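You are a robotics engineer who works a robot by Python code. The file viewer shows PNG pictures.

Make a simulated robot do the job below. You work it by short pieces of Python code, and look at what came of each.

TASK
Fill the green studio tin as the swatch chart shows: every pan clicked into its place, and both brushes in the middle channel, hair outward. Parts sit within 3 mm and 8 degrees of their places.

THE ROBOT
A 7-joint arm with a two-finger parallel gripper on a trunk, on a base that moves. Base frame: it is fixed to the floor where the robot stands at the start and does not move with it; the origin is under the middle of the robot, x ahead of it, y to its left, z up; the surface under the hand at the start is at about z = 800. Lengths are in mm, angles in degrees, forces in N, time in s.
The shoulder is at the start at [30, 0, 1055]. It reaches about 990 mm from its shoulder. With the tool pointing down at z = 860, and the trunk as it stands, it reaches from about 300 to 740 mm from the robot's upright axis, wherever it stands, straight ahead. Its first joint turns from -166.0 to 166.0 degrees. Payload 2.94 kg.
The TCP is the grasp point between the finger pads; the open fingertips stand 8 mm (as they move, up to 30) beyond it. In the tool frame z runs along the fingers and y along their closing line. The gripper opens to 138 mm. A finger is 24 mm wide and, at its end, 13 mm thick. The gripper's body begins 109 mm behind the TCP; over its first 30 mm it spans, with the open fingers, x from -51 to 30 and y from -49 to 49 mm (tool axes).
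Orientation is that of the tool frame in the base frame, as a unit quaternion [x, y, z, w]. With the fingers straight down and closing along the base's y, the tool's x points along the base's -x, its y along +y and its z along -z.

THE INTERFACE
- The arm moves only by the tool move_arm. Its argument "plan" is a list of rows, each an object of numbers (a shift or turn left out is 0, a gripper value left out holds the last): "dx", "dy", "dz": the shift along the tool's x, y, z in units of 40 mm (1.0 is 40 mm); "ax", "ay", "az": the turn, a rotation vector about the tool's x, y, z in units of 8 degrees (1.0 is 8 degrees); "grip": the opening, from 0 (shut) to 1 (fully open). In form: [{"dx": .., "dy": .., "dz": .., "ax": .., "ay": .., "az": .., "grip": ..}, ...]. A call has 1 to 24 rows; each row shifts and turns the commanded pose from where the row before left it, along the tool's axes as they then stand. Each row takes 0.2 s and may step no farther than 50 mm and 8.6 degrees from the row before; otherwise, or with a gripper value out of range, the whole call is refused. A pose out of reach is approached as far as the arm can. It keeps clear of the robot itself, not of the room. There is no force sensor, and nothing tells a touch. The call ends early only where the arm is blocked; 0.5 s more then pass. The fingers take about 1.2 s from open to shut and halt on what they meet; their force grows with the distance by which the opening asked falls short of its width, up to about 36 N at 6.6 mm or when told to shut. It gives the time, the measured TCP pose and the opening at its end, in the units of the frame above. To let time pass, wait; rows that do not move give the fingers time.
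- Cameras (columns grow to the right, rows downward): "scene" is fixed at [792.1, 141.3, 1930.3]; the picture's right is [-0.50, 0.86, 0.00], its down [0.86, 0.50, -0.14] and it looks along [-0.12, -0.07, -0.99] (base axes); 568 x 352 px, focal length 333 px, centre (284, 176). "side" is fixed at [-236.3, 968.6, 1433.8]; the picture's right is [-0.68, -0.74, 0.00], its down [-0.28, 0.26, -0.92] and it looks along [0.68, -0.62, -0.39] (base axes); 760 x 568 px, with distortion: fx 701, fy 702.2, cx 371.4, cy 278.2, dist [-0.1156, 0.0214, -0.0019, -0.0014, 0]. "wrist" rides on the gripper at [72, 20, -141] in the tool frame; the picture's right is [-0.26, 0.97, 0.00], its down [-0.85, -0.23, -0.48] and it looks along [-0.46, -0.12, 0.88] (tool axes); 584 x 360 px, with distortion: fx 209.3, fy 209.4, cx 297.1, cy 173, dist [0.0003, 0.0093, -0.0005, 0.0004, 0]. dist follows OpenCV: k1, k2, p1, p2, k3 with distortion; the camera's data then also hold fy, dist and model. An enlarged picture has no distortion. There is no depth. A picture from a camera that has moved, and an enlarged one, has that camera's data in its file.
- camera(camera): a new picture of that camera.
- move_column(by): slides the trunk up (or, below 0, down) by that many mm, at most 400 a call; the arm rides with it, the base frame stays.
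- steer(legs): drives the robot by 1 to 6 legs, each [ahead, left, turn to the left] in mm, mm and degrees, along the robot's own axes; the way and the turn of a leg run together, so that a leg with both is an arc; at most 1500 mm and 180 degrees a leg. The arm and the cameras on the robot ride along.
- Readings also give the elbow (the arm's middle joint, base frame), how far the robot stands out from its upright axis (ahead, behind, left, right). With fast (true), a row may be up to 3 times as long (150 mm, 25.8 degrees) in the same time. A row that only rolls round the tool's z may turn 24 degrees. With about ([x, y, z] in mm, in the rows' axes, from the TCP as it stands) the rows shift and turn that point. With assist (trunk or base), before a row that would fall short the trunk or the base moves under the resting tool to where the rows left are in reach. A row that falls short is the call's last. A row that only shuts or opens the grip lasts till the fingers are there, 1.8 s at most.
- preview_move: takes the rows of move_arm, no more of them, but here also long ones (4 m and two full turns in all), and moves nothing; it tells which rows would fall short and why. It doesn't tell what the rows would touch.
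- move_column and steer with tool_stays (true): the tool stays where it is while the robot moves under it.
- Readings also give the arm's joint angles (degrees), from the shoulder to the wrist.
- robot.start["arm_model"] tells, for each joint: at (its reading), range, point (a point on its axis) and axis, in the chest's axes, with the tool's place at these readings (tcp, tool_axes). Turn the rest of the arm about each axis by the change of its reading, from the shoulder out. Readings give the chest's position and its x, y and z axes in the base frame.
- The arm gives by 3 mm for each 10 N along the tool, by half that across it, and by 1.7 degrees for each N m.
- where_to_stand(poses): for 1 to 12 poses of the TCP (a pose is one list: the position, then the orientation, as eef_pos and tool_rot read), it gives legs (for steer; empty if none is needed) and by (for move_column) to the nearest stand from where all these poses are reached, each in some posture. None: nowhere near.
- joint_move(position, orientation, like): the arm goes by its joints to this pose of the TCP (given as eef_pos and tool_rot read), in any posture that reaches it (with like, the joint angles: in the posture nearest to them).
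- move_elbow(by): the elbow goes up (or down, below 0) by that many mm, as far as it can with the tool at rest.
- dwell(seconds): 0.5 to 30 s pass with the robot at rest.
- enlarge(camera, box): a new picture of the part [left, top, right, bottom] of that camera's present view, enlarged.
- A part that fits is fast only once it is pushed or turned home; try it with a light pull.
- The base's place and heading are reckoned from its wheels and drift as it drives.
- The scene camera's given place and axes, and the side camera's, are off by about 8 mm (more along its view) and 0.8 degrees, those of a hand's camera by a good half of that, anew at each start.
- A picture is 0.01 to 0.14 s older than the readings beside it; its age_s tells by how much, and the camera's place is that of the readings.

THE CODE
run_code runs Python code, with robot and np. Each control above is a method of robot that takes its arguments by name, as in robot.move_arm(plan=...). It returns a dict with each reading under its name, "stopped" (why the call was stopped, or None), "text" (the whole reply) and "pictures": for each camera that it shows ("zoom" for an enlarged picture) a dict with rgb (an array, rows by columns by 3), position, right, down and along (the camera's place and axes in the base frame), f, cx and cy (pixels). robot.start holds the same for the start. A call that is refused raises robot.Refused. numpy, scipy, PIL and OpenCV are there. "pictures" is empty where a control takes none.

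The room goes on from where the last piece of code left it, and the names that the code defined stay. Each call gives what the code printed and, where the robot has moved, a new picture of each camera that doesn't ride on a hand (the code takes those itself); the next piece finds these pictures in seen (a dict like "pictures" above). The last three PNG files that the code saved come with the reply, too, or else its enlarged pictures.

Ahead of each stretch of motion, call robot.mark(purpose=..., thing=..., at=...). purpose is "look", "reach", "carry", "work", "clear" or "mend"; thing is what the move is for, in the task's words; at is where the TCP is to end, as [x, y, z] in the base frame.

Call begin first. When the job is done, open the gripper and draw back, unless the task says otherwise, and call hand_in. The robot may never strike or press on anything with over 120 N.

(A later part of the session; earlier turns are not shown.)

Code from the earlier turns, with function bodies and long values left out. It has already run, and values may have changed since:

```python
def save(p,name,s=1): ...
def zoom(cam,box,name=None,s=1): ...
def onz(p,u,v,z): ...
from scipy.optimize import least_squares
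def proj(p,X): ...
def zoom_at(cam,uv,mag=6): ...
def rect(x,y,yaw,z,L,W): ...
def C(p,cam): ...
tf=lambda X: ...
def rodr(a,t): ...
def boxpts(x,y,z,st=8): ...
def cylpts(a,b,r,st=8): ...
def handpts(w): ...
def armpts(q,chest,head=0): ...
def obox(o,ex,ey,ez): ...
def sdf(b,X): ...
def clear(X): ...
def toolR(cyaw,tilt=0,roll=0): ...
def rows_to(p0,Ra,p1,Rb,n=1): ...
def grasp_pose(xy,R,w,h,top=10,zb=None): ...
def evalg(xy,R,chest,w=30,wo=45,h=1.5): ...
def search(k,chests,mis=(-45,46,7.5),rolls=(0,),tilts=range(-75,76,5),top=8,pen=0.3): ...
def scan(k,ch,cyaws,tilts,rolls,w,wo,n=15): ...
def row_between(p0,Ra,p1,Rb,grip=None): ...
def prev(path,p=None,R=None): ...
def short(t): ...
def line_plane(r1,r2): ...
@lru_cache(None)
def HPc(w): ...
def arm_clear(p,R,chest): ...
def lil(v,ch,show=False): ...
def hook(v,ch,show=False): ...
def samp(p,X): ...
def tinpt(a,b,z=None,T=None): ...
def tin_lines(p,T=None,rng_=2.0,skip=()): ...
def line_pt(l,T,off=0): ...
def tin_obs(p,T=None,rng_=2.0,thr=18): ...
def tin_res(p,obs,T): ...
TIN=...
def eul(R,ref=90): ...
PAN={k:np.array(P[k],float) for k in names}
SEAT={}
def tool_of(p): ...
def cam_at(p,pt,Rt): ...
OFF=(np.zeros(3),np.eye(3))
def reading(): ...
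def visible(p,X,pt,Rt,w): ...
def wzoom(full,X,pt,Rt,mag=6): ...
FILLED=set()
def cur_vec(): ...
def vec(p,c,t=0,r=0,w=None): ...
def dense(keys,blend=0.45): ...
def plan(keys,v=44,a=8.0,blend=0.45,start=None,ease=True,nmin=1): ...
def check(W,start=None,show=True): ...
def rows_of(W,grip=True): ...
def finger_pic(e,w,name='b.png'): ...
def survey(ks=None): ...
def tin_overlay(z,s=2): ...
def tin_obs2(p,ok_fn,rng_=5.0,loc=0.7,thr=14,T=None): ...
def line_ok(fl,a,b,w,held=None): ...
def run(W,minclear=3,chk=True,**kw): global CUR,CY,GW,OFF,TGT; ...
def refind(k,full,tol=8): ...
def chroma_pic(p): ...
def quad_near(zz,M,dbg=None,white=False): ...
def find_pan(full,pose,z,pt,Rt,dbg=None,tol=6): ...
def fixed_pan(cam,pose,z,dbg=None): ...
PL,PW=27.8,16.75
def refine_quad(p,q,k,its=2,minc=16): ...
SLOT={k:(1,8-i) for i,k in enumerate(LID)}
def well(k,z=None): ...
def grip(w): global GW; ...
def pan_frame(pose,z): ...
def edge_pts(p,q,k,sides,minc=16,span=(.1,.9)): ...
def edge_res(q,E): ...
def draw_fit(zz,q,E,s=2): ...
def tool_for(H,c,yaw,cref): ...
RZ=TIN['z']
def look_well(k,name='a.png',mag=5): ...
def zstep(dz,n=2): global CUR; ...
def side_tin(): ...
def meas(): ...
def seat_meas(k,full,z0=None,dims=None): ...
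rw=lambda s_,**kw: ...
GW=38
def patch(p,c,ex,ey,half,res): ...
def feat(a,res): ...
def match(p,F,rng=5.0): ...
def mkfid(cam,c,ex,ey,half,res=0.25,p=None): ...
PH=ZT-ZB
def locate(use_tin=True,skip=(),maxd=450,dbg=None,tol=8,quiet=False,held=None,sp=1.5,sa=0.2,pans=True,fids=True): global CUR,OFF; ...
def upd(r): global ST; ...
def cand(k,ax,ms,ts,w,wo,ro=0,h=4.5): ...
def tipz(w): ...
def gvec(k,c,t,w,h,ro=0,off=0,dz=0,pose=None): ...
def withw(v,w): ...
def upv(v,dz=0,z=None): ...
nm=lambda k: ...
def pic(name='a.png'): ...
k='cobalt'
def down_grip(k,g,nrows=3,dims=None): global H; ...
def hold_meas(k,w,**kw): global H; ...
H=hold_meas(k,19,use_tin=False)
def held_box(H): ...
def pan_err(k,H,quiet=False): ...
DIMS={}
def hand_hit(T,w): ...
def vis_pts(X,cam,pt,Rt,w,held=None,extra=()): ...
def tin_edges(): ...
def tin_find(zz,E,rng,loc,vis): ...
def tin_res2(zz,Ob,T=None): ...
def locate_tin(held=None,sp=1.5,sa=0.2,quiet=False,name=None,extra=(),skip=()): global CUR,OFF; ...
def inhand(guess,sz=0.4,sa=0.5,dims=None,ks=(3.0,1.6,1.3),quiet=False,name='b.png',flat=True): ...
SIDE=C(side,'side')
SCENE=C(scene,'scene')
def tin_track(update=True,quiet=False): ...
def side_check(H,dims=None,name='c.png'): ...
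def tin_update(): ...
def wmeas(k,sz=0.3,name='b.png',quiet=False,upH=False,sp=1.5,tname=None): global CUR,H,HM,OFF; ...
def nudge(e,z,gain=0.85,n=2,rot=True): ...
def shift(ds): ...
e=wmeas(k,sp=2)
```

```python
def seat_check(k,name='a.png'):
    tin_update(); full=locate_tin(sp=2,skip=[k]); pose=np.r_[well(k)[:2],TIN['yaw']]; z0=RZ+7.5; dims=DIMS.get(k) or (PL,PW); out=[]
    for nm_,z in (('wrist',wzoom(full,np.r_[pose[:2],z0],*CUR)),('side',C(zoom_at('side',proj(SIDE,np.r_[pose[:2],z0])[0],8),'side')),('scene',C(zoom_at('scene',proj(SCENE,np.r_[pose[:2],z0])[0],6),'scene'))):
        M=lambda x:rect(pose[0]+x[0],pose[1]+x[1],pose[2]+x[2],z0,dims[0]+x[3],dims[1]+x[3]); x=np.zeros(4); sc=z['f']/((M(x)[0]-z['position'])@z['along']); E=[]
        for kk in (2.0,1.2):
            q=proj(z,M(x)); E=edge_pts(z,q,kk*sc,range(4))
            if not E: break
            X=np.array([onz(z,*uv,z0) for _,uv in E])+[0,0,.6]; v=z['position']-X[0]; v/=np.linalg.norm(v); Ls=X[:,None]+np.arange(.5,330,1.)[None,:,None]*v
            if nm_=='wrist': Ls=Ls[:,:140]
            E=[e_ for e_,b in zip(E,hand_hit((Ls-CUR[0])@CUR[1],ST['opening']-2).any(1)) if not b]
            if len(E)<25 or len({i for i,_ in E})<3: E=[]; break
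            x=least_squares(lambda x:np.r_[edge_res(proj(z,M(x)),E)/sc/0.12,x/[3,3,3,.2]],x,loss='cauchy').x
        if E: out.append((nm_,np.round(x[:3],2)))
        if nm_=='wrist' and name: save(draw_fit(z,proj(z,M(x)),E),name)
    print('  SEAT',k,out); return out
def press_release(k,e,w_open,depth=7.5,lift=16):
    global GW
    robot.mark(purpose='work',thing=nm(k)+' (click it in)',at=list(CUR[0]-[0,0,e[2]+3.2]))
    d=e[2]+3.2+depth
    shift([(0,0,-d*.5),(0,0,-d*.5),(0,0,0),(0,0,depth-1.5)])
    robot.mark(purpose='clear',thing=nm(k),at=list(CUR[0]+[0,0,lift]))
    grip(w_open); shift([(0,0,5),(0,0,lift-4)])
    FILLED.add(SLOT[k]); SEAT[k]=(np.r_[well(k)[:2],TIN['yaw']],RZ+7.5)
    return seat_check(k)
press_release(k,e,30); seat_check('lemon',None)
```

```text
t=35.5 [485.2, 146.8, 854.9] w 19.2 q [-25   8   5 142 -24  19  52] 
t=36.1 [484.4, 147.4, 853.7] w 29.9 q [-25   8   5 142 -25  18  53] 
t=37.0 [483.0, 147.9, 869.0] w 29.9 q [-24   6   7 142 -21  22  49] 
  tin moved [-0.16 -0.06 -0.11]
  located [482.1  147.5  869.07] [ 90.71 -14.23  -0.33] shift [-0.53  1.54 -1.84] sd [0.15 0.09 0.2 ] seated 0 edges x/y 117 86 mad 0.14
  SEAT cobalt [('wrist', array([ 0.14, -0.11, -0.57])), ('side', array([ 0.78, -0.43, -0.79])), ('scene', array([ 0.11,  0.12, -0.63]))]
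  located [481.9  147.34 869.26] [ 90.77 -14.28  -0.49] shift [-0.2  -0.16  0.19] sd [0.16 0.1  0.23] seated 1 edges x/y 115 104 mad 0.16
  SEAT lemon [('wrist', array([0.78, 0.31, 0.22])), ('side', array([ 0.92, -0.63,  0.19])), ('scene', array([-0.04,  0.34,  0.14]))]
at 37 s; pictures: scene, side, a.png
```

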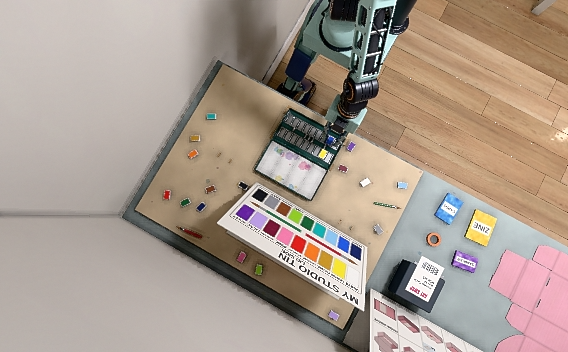

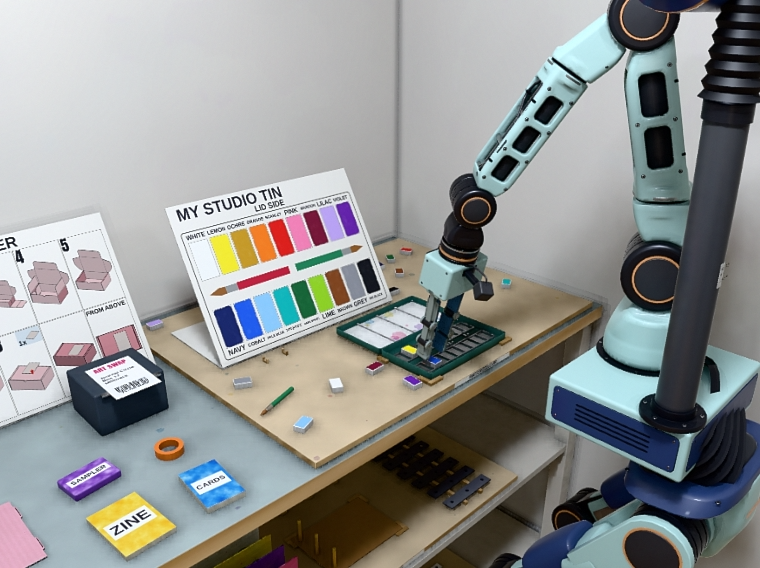

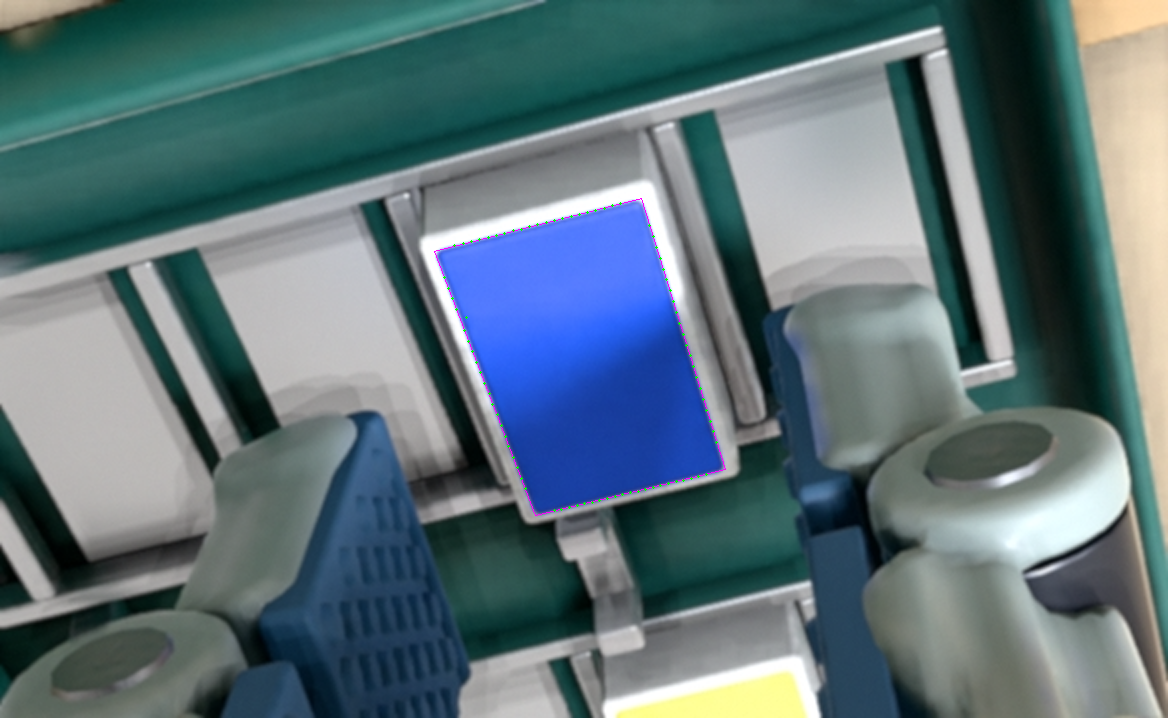

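```python
ZS=RZ+8.0
for k_ in SEAT: SEAT[k_]=(SEAT[k_][0],ZS)
def tin_update():
    o=[x for c,n,x in tin_track(quiet=True) if c=='scene' and n>40]
    if o:
        x=o[0]; TIN['x']+=x[0]; TIN['y']+=x[1]; TIN['yaw']+=x[2]
        if np.abs(x[:3]).max()>0.15: print('  tin moved',x[:3])
        for k_ in SEAT: SEAT[k_]=(np.r_[well(k_)[:2],TIN['yaw']],ZS)
def seat_check(k,name='a.png',loc=True):
    if loc: tin_update(); locate_tin(sp=2,skip=[k])
    full=cam_at(reading()[0],*CUR); pose=np.r_[well(k)[:2],TIN['yaw']]; z0=ZS; dims=DIMS.get(k) or (PL,PW); out=[]
    for nm_,z in (('wrist',wzoom(full,np.r_[pose[:2],z0],*CUR)),('side',C(zoom_at('side',proj(SIDE,np.r_[pose[:2],z0])[0],8),'side')),('scene',C(zoom_at('scene',proj(SCENE,np.r_[pose[:2],z0])[0],6),'scene'))):
        M=lambda x:rect(pose[0]+x[0],pose[1]+x[1],pose[2]+x[2],z0,dims[0]+x[3],dims[1]+x[3]); x=np.zeros(4); sc=z['f']/((M(x)[0]-z['position'])@z['along']); E=[]
        if sc<0: continue
        for kk in (2.0,1.2):
            q=proj(z,M(x)); E=edge_pts(z,q,kk*sc,range(4))
            if not E: break
            X=np.array([onz(z,*uv,z0) for _,uv in E])+[0,0,.6]; v=z['position']-X[0]; v/=np.linalg.norm(v); Ls=X[:,None]+np.arange(.5,330,1.)[None,:,None]*v
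            if nm_=='wrist': Ls=Ls[:,:140]
            E=[e_ for e_,b in zip(E,hand_hit((Ls-CUR[0])@CUR[1],ST['opening']-2).any(1)) if not b]
            if len(E)<25 or len({i for i,_ in E})<3: E=[]; break
            x=least_squares(lambda x:np.r_[edge_res(proj(z,M(x)),E)/sc/0.12,x/[3,3,3,.2]],x,loss='cauchy').x
        if E: out.append((nm_,np.round(x[:3],2)))
        if nm_=='wrist' and name: save(draw_fit(z,proj(z,M(x)),E),name)
    print('  SEAT',k,out); return out
seat_check(k,None,False); seat_check('lemon',None,False)
robot.mark(purpose='work',thing=nm(k)+' (click it in)',at=list(well(k,857)))
lowe=CUR[0]+CUR[1]@[11,0,tipz(0)+.5]; d=well(k,ZS)-lowe; print(d)
shift([(d[0]*.5,d[1]*.5,0,0),(d[0]*.5,d[1]*.5,d[2]*.3),(0,0,d[2]*.5),(0,0,d[2]*.2-4),(0,0,-8),(0,0,0)]); GW=0
zs_=C(zoom_at('side',proj(SIDE,well(k))[0],10),'side'); save(zs_,'b.png',1.5)
robot.mark(purpose='clear',thing=nm(k),at=list(well(k,875)))
shift([(0,0,8),(0,0,10),(-4,0,10,34)]); GW=34
seat_check(k); seat_check('lemon',None,False)
```

```text
SEAT cobalt [('wrist', array([-0.24, -0.1 , -0.54])), ('side', array([ 0.16,  0.24, -0.74])), ('scene', array([ 0.25,  0.12, -0.65]))]
  SEAT lemon [('wrist', array([0.27, 0.37, 0.22])), ('side', array([0.28, 0.04, 0.17])), ('scene', array([0.08, 0.32, 0.17]))]
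[  7.79  -0.41 -12.69]
t=38.2 [493.0, 147.1, 858.3] w 0.0 q [-25   9   5 141 -24  19  51] 
t=39.4 [488.0, 145.0, 873.4] w 34.0 q [-23   5   7 141 -20  22  47] 
  located [486.68 145.11 873.03] [ 90.94 -14.23  -0.3 ] shift [ 1.44 -0.67  0.31] sd [0.14 0.09 0.2 ] seated 0 edges x/y 128 109 mad 0.15
  SEAT cobalt [('wrist', array([-0.24, -0.08, -0.5 ])), ('side', array([ 0.18,  0.27, -0.47])), ('scene', array([ 0.27,  0.15, -0.61]))]
  SEAT lemon [('wrist', array([0.23, 0.36, 0.21])), ('side', array([0.29, 0.04, 0.25])), ('scene', array([0.09, 0.33, 0.21]))]
at 39 s; pictures: scene, side, b.png, a.png
```

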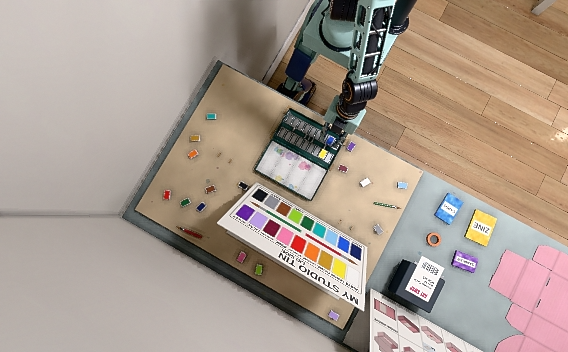

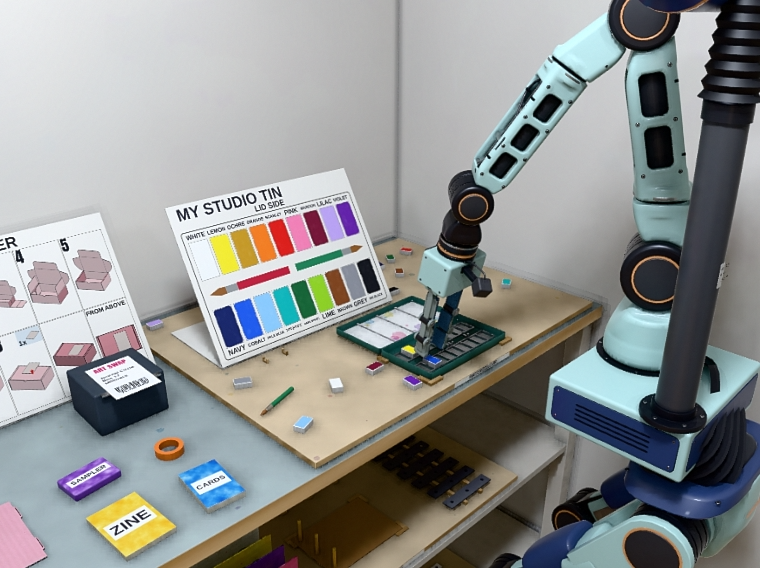

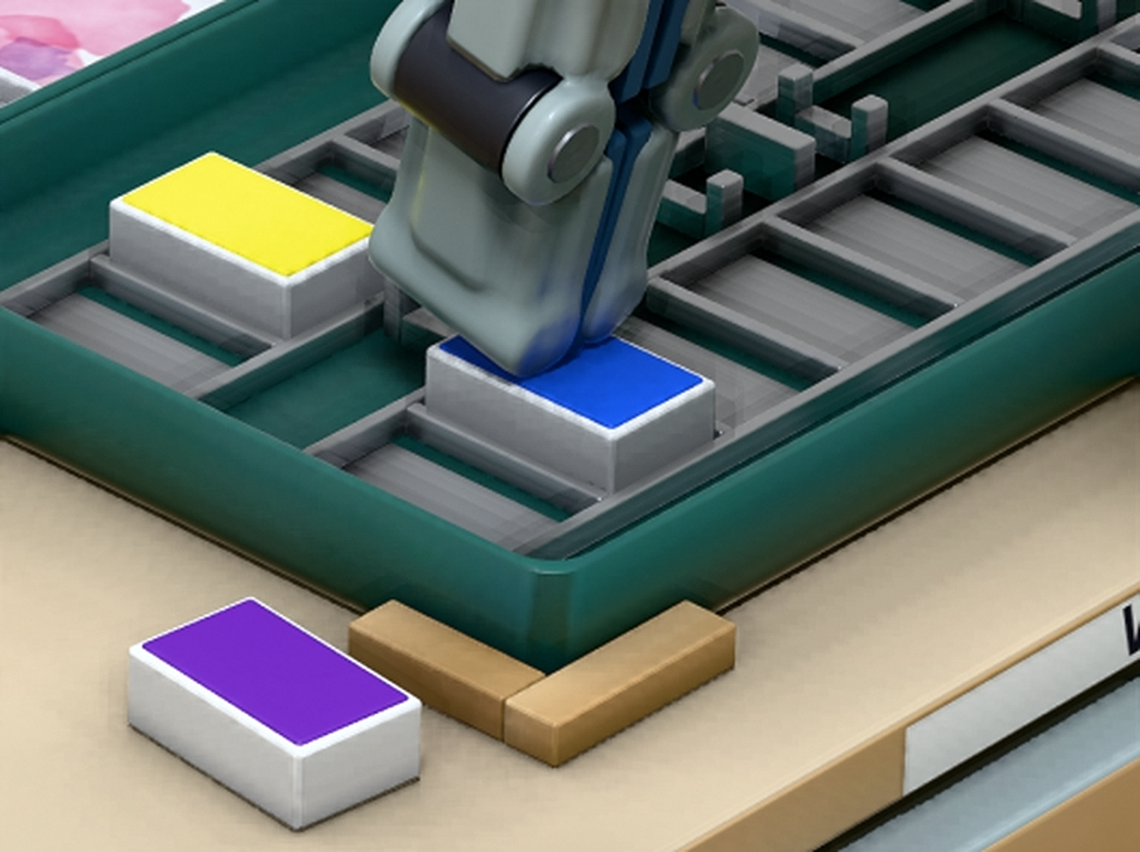

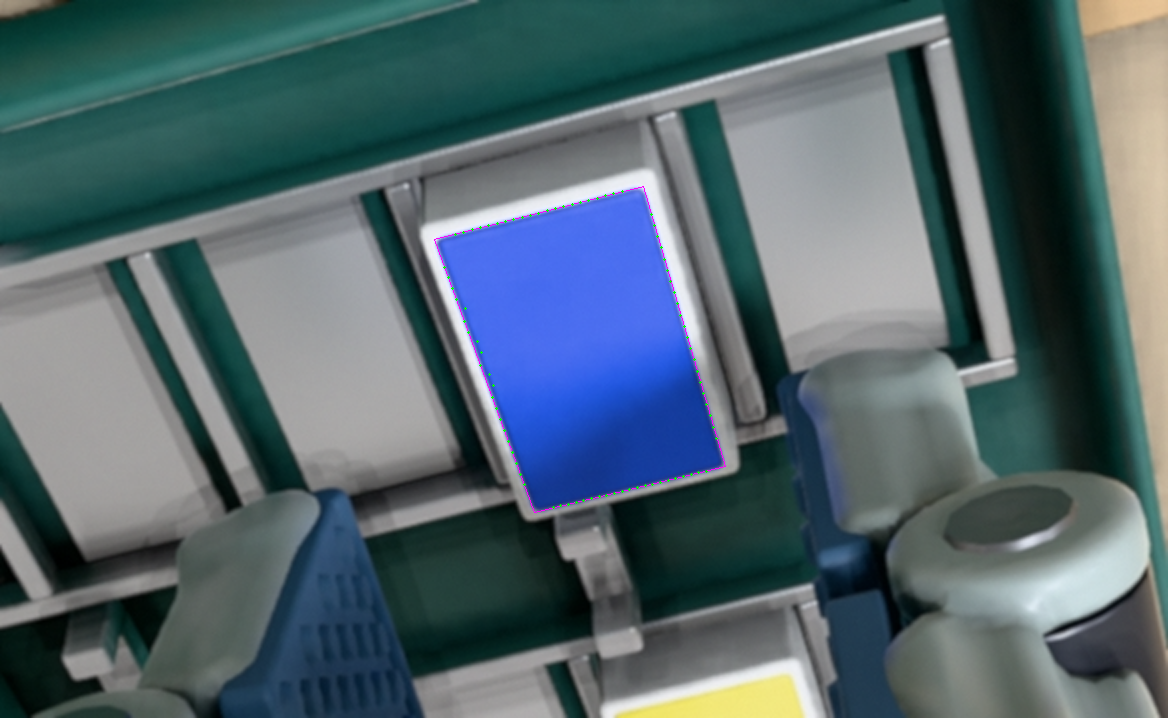

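```python
def hover(k,g,via,w,dz=12,minclear=10,name='a.png',**kw):
    robot.mark(purpose='reach',thing=nm(k),at=list(g[:3]))
    via=[v.copy() for v in via]; via[0][6]=w
    run(plan(via+[upv(g,dz)]),minclear=minclear); full=locate(use_tin=False,**kw); new=refind(k,full)
    save(full,name,1.6)
    assert new is not None
    PAN[k]=new; return full
k='scarlet'; g=gvec(k,99,-21,19,4.0)
hover(k,g,[vec([500,135,905],91,-14),vec([700,-80,905],95,-18),upv(g,45)-np.r_[25,-8,0,0,0,0,0]],38);
```

```text
check rows 15 {'wallR': 35.6} low 826.7 ik 0.0 d 305..694 q [ 22.  66.   3.  38.   9.  58. -34.]
t=42.9 [914.7, -229.3, 859.8] w 36.7 q [ 22  67   4  36   7  59 -33] 
  reading-target [ 0.87  1.09 -1.16 -0.13  0.14 -0.34]
  located [ 915.33 -233.16  859.89] [ 98.95 -20.78   0.18] shift [ 2.18 -1.34  0.65] sd [0.31 0.16 0.36] ['dgreen', 'navy', 'scarlet'] fid 1 tin [] rms 0.55
scarlet seen [ 917.27 -231.21   24.04   27.96   16.84] diff [ 0.07 -0.03  0.05]
at 43 s; pictures: scene, side, a.png
```

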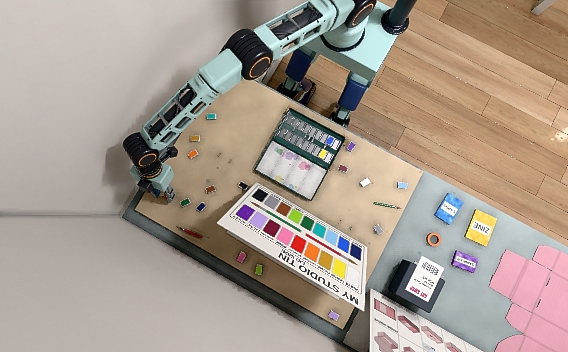

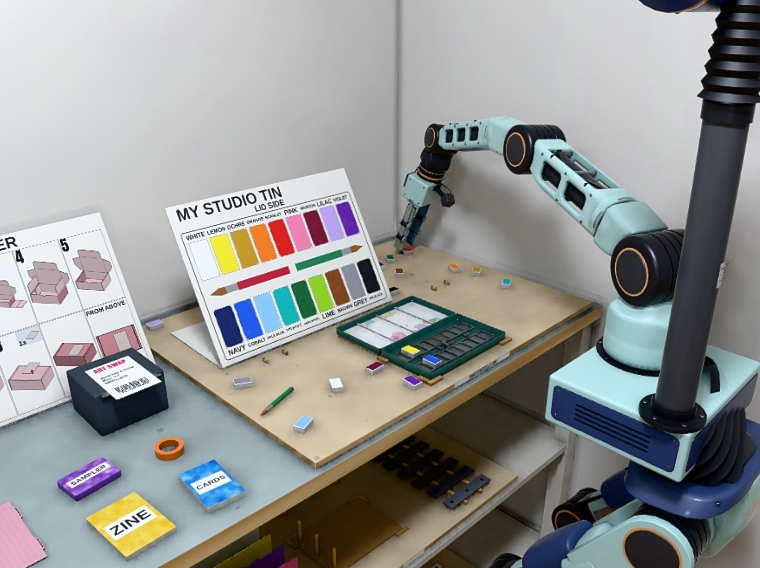

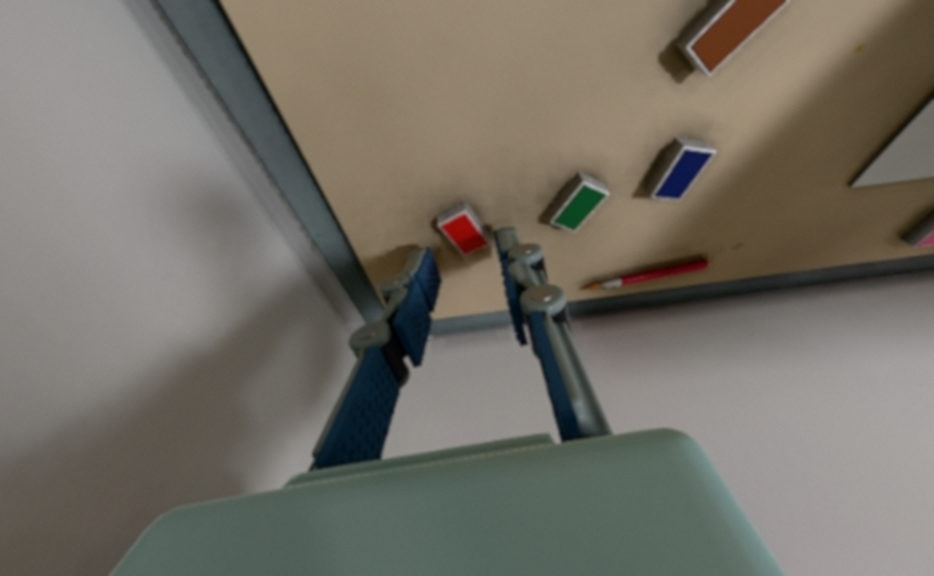

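```python
g=gvec(k,99,-21,19,3.6); down_grip(k,g); H=hold_meas(k,19,use_tin=False)
```

```text
t=43.8 [911.6, -228.6, 848.6] w 36.7 q [ 22  67   4  39   7  56 -33] 
  reading-target [ 0.3   0.62  0.85 -0.07 -0.09  0.1 ]
t=44.5 [911.6, -228.7, 848.7] w 19.3 q [ 22  67   4  39   7  56 -33] 
  located [ 914.36 -232.01  847.01] [ 99.   -20.76   0.12] shift [ 1.44 -0.11  0.07] sd [0.41 0.27 0.52] ['dgreen', 'navy'] fid 1 tin [] rms 0.18
  in hand [ 7.7   0.13 23.68] change [ 1.72  0.13 -0.55 -0.05 -0.05  0.02] inliers [21, 20, 20]
  pan top z 822.13, lowest tip 3.8 above the pan bottom
at 45 s; pictures: scene, side, b.png
```

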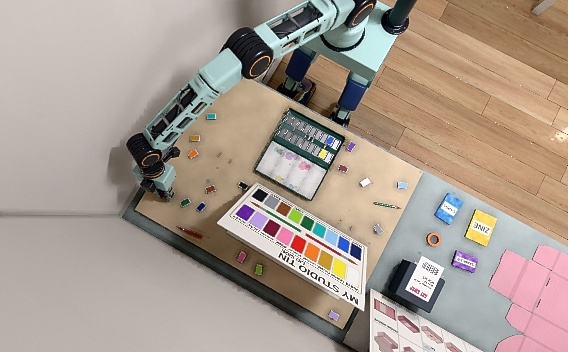

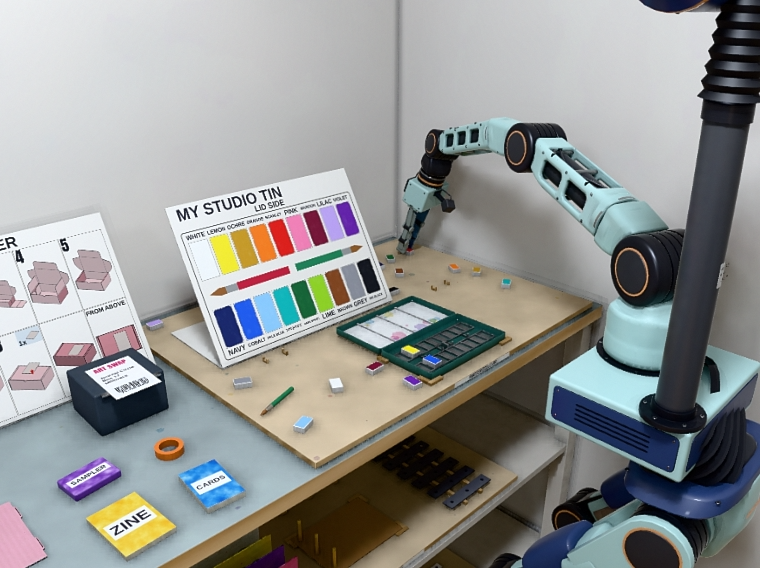

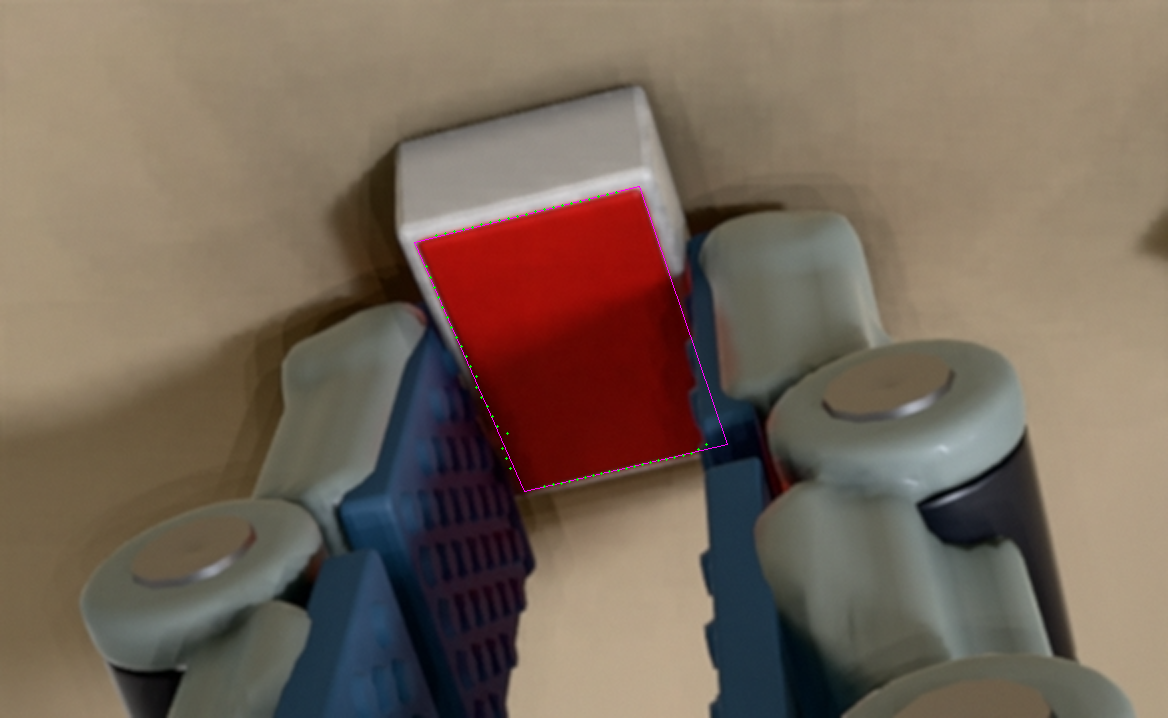

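```python
def carry(k,via,cref,zb=3.8,zt_=890,minclear=10,pre=False):
    robot.mark(purpose='carry',thing=nm(k),at=list(tool_for(H,well(k,ZS),TIN['yaw'],cref)[:3]))
    tg=tool_for(H,well(k,RZ+PH+zb),TIN['yaw'],cref); W=plan(list(via)+[upv(tg,z=max(zt_,tg[2]+25)),tg])
    if pre:
        t=robot.preview_move(plan=rows_of(W)[:24])['text']; print(t); assert 'every row' in t
    run(W,minclear=minclear); return wmeas(k,upH=True)
def insert(k,e,zin=-2.3,zok=-1.1):
    for i in range(3):
        if np.abs(e[:2]).max()<0.55 and abs(e[3])<0.5 or (e[2]<1.8 and np.abs(e[:2]).max()<1.0 and abs(e[3])<0.6): break
        nudge(e,1.2); e=wmeas(k,quiet=True)
    nudge(e,zin,gain=1.0,rot=False); e=wmeas(k,quiet=True)
    for i in range(2):
        if e[2]<zok: break
        d=-1.5*e[:2]; d*=min(1,1.3/np.abs(d).max())
        shift([(d[0]*.6,d[1]*.6,0.6),(d[0]*.4,d[1]*.4,-0.9)]); e=wmeas(k,quiet=True,sp=2)
    return e
e=carry(k,[upv(cur_vec(),25),vec([840,-190,895],98,-21),vec([680,-20,900],94,-21)],90,pre=True)
e=insert(k,e)
```

```text
every row is in reach
check rows 14 {'chart': 52.8, 'wallR': 37.4} low 827.7 ik 0.0 d 288..689 q [-28.   8. -12. 143. -26.   9.  41.]
t=47.7 [534.2, 84.5, 860.2] w 19.3 q [-28   8 -12 144 -26   9  41] 
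  reading-target [-3.08 -1.26  0.16  0.41 -0.03  0.17]
  in hand [ 7.2   0.02 23.87] change [-0.5  -0.11  0.19 -0.06  0.85 -0.01] inliers [21, 21, 0]
  located [533.23  83.16 859.12] [ 91.36 -20.86   0.04] shift [-5.13  1.51  0.76] sd [0.07 0.07 0.08] seated 2 edges x/y 152 141 mad 0.12
  side sees the pan off by right -0.10 up 0.26 [ 4 21  4  0]
  >> scarlet bottom rel. well [-4.69  1.43  4.7   0.2   0.7   0.04]
t=48.4 [535.0, 84.5, 858.8] w 19.3 q [-26   9 -10 143 -24  10  39] 
  reading-target [-2.45  0.27  1.01  0.08  0.74  0.08]
  side sees the pan off by right 0.28 up 1.60 [ 5 21  5  0]
  >> scarlet bottom rel. well [-4.86  1.47  2.27  0.24  1.84  0.1 ]
t=48.9 [539.1, 83.8, 856.3] w 19.3 q [-25  10  -9 143 -24   8  38] 
  reading-target [-0.57  0.19  0.2  -0.16 -0.58 -0.55]
  tin moved [-1.43 -0.29 -0.13]
  side sees the pan off by right 0.49 up 1.24 [2 7 6 0]
  >> scarlet bottom rel. well [-4.43  1.27  2.45  0.49  0.72 -0.32]
t=49.6 [546.2, 82.8, 852.8] w 19.3 q [-24  11  -9 142 -24   8  38] 
  reading-target [ 4.43  0.18 -2.43  0.08  0.11  0.1 ]
  tin moved [-1.25  0.36 -0.42]
  side sees the pan off by right 1.08 up -0.56 [ 2 13  4  0]
  >> scarlet bottom rel. well [-0.17 -0.45 -2.16  0.44  0.87 -0.34]
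t=50.4 [546.7, 82.8, 852.8] w 19.3 q [-24  11  -9 142 -24   8  38] 
  reading-target [ 0.29 -0.42  0.21 -0.01 -0.03  0.02]
  side sees the pan off by right -0.16 up -1.04 [ 2 14  8  0]
  >> scarlet bottom rel. well [ 0.94 -0.53 -3.19  0.36  0.88 -0.3 ]
at 50 s; pictures: scene, side, b.png, c.png
```

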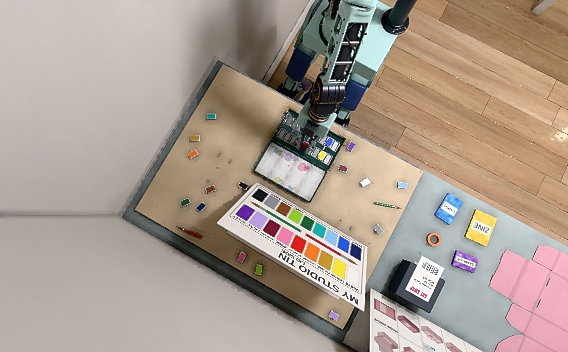

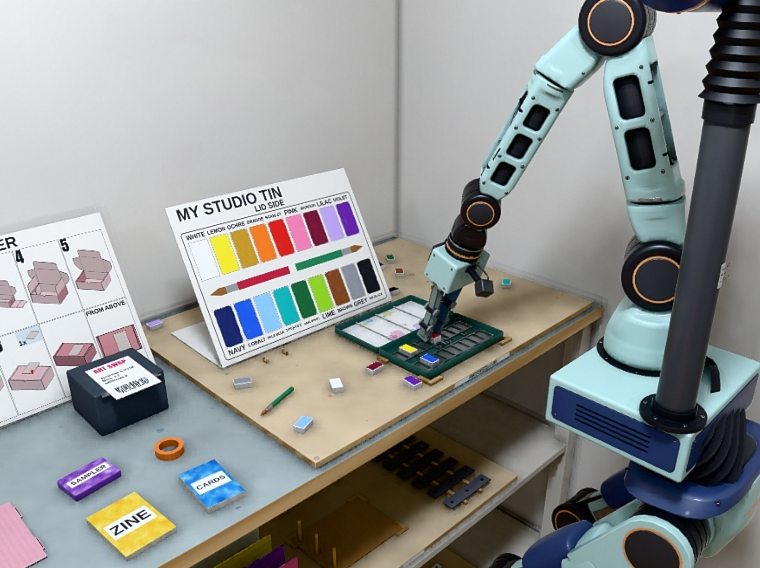

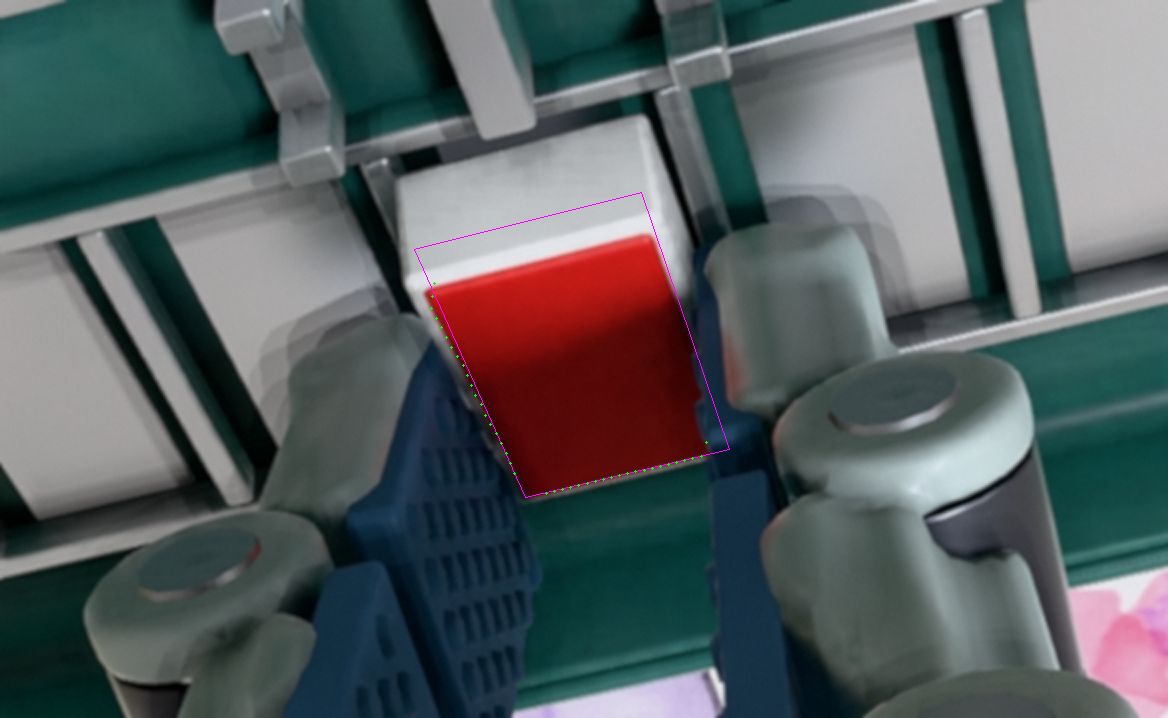

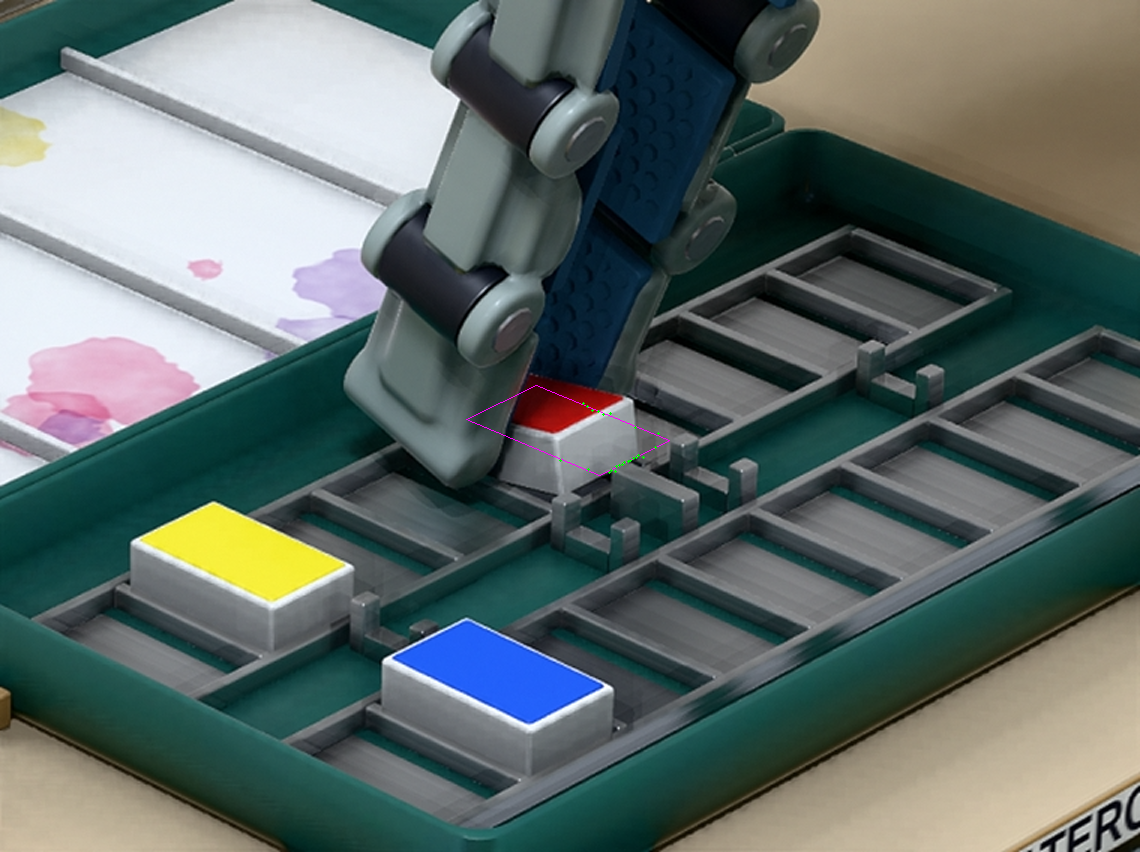

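```python
def tin_full(rng=8):
    """the tin's place from the scene camera, searched widely"""
    z=C(zoom('scene',[258,96,361,182]),'scene')
    for rg in (rng,1.2):
        E=tin_edges(); X=tinpt(E[:,0],E[:,1]); X[:,2]+=E[:,2]; Ob=tin_find(z,E,rg,1.2 if rg>2 else .7,vis_pts(X,z['position'],*CUR,ST['opening']))
        f=lambda x:np.r_[(tin_res2(z,Ob,dict(TIN,x=TIN['x']+x[0],y=TIN['y']+x[1],yaw=TIN['yaw']+x[2]))-np.where(Ob[:,2]<0,0,x[3]))/0.2,x/[5,5,1,.15]]
        x=least_squares(f,np.zeros(4),loss='cauchy').x; TIN['x']+=x[0]; TIN['y']+=x[1]; TIN['yaw']+=x[2]
        if np.abs(x[:3]).max()>0.15: print('  tin moved',x[:3],len(Ob))
    for k_ in SEAT: SEAT[k_]=(np.r_[well(k_)[:2],TIN['yaw']],ZS)
    return z
z=tin_full(); print(TIN); save(tin_overlay(z),'a.png')
OFF=(OFF[0]+np.array([TIN['x']-510.8,0,0]),OFF[1])
locate_tin(held=held_box(HM),sp=4); locate_tin(held=held_box(HM),sp=2)
Hg=(H[0]+H[1]@[0,0,0],rodr([0,1,0],0)@H[1])
best=None
for ang in (-12,12):
    Rg=rodr([0,1,0],np.radians(ang))@H[1]; loc=rect(0,0,0,0,PL,PW); far=loc[np.argsort((loc@H[1].T)[:,0])[:2]].mean(0)
    cg=H[0]+H[1]@far-Rg@far; print(ang); Ht=inhand((cg,Rg),sz=2,sa=6,ks=(4,2,1.3),name='b.png' if ang<0 else 'c.png'); pan_err(k,Ht)
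```

```text
tin moved [8.06 0.1  0.06] 200
{'x': np.float64(518.7759568643871), 'y': np.float64(81.4262065968624), 'yaw': np.float64(0.673312862565066), 'z': 818.9093697023685, 'pitch': 22.146267630058816, 'row': 26.162961292813797, 'hl': 16.550959008843936}
  located [545.17  81.11 852.02] [ 90.9  -20.7   -0.38] shift [0.1  0.14 0.05] sd [0.06 0.06 0.08] seated 2 edges x/y 154 135 mad 0.12
  located [545.17  81.11 852.02] [ 90.91 -20.71  -0.38] shift [-0.    0.   -0.01] sd [0.06 0.06 0.08] seated 2 edges x/y 157 135 mad 0.13
-12
  in hand [11.42  0.06 23.21] change [ 3.44  0.04 -3.47 -0.06 -7.17  0.01] inliers [21, 5, 21]
  >> scarlet bottom rel. well [  1.14  -0.33  -2.86   0.26 -18.    -0.62]
12
  in hand [ 7.04  0.11 22.3 ] change [ 1.19  0.09  1.   -0.12 -3.76 -0.07] inliers [7, 21, 20]
  >> scarlet bottom rel. well [-0.18 -0.33 -0.87  0.36  9.06 -0.08]
at 50 s; pictures: a.png, b.png, c.png
```

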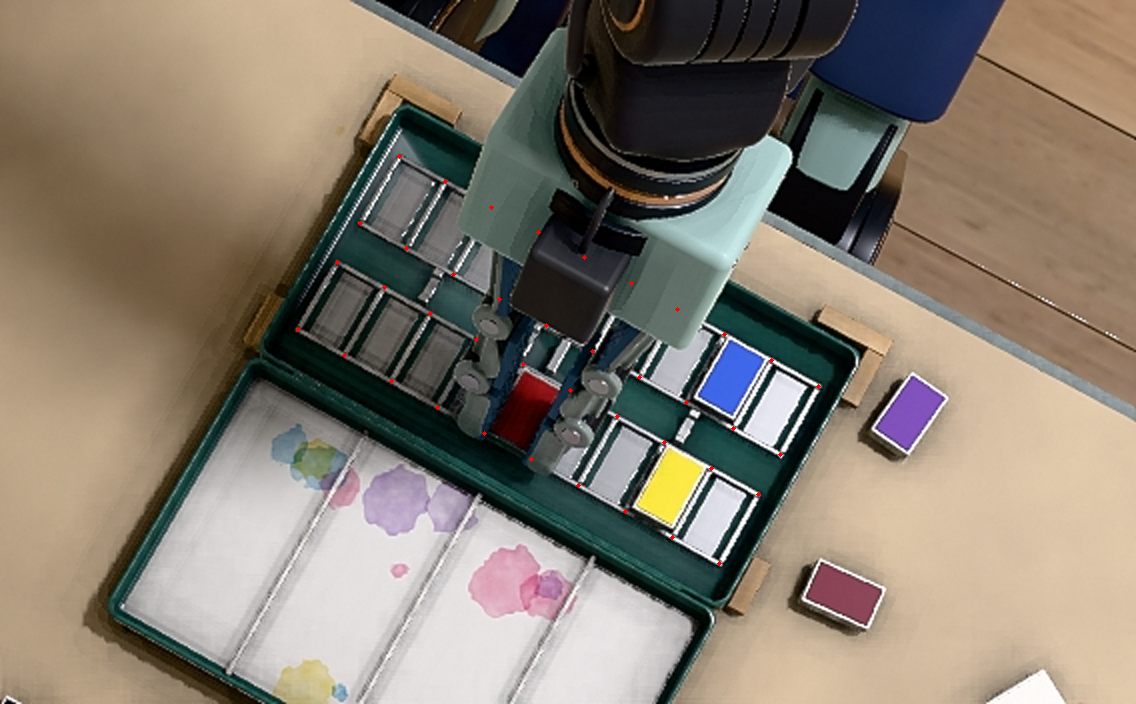

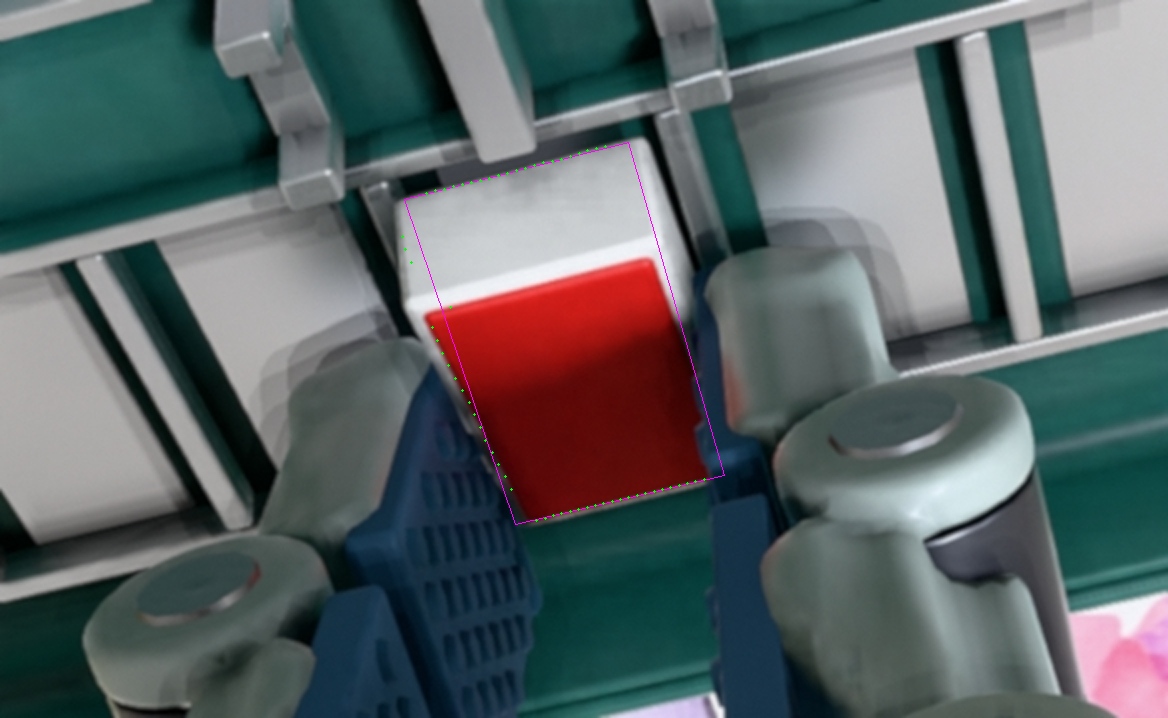

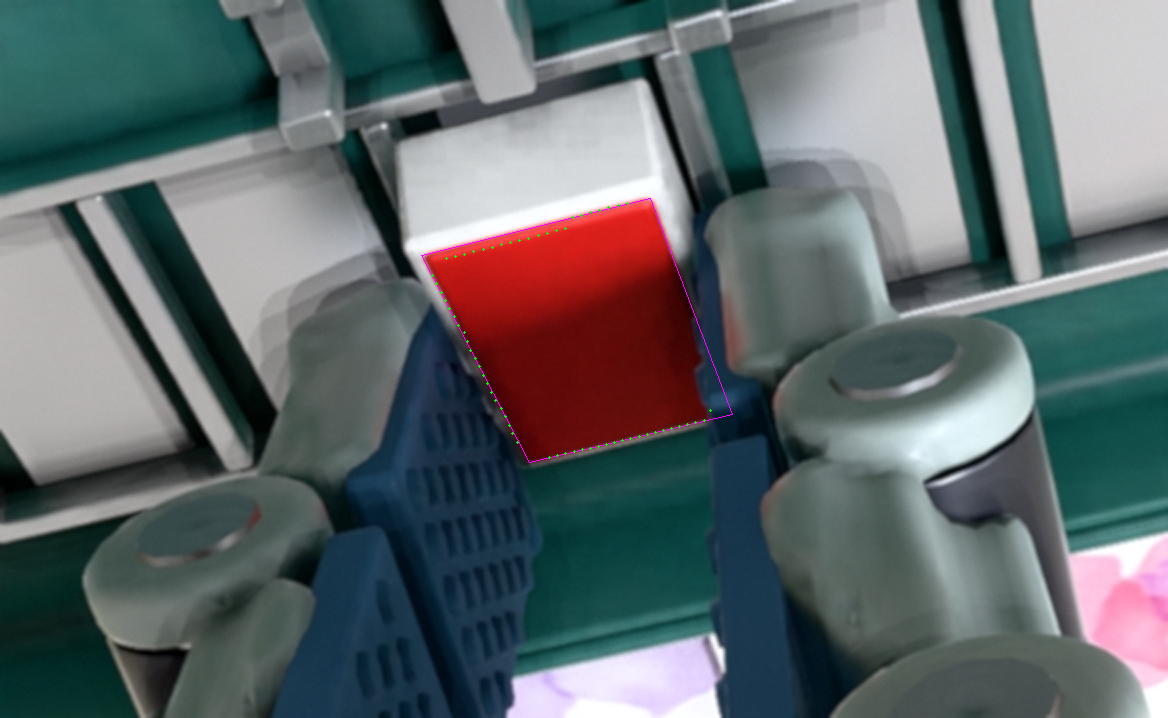

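```python
H=HM=Ht; side_check(H)
robot.mark(purpose='mend',thing=nm(k),at=list(CUR[0]+[0,0,10]))
grip(27); shift([(0,0,5),(0,0,8)])
def tin_update(): tin_full(3)
FILLED.add(SLOT[k]); SEAT[k]=(np.r_[well(k)[:2],TIN['yaw']],ZS); seat_check(k)
zs_=C(zoom_at('side',proj(SIDE,well(k))[0],10),'side'); save(zs_,'b.png',1.5)
```

```text
side sees the pan off by right 0.04 up -0.21 [ 4 21  4  0]
t=51.0 [546.8, 82.2, 852.9] w 27.3 q [-26  11 -11 142 -25   8  40] 
t=51.8 [549.1, 79.7, 865.3] w 26.8 q [-24   9  -9 141 -23  11  37] 
  tin moved [ 0.33  0.02 -0.  ] 212
  located [548.7   79.08 864.15] [ 90.64 -20.92   0.1 ] shift [ 1.68  0.16 -0.83] sd [0.07 0.07 0.08] seated 2 edges x/y 163 148 mad 0.13
  SEAT scarlet [('wrist', array([-0.02, -0.39,  0.07])), ('side', array([-0.07,  0.03,  0.12])), ('scene', array([ 0.38, -0.26, -0.15]))]
at 52 s; pictures: scene, side, c.png, a.png, b.png
```

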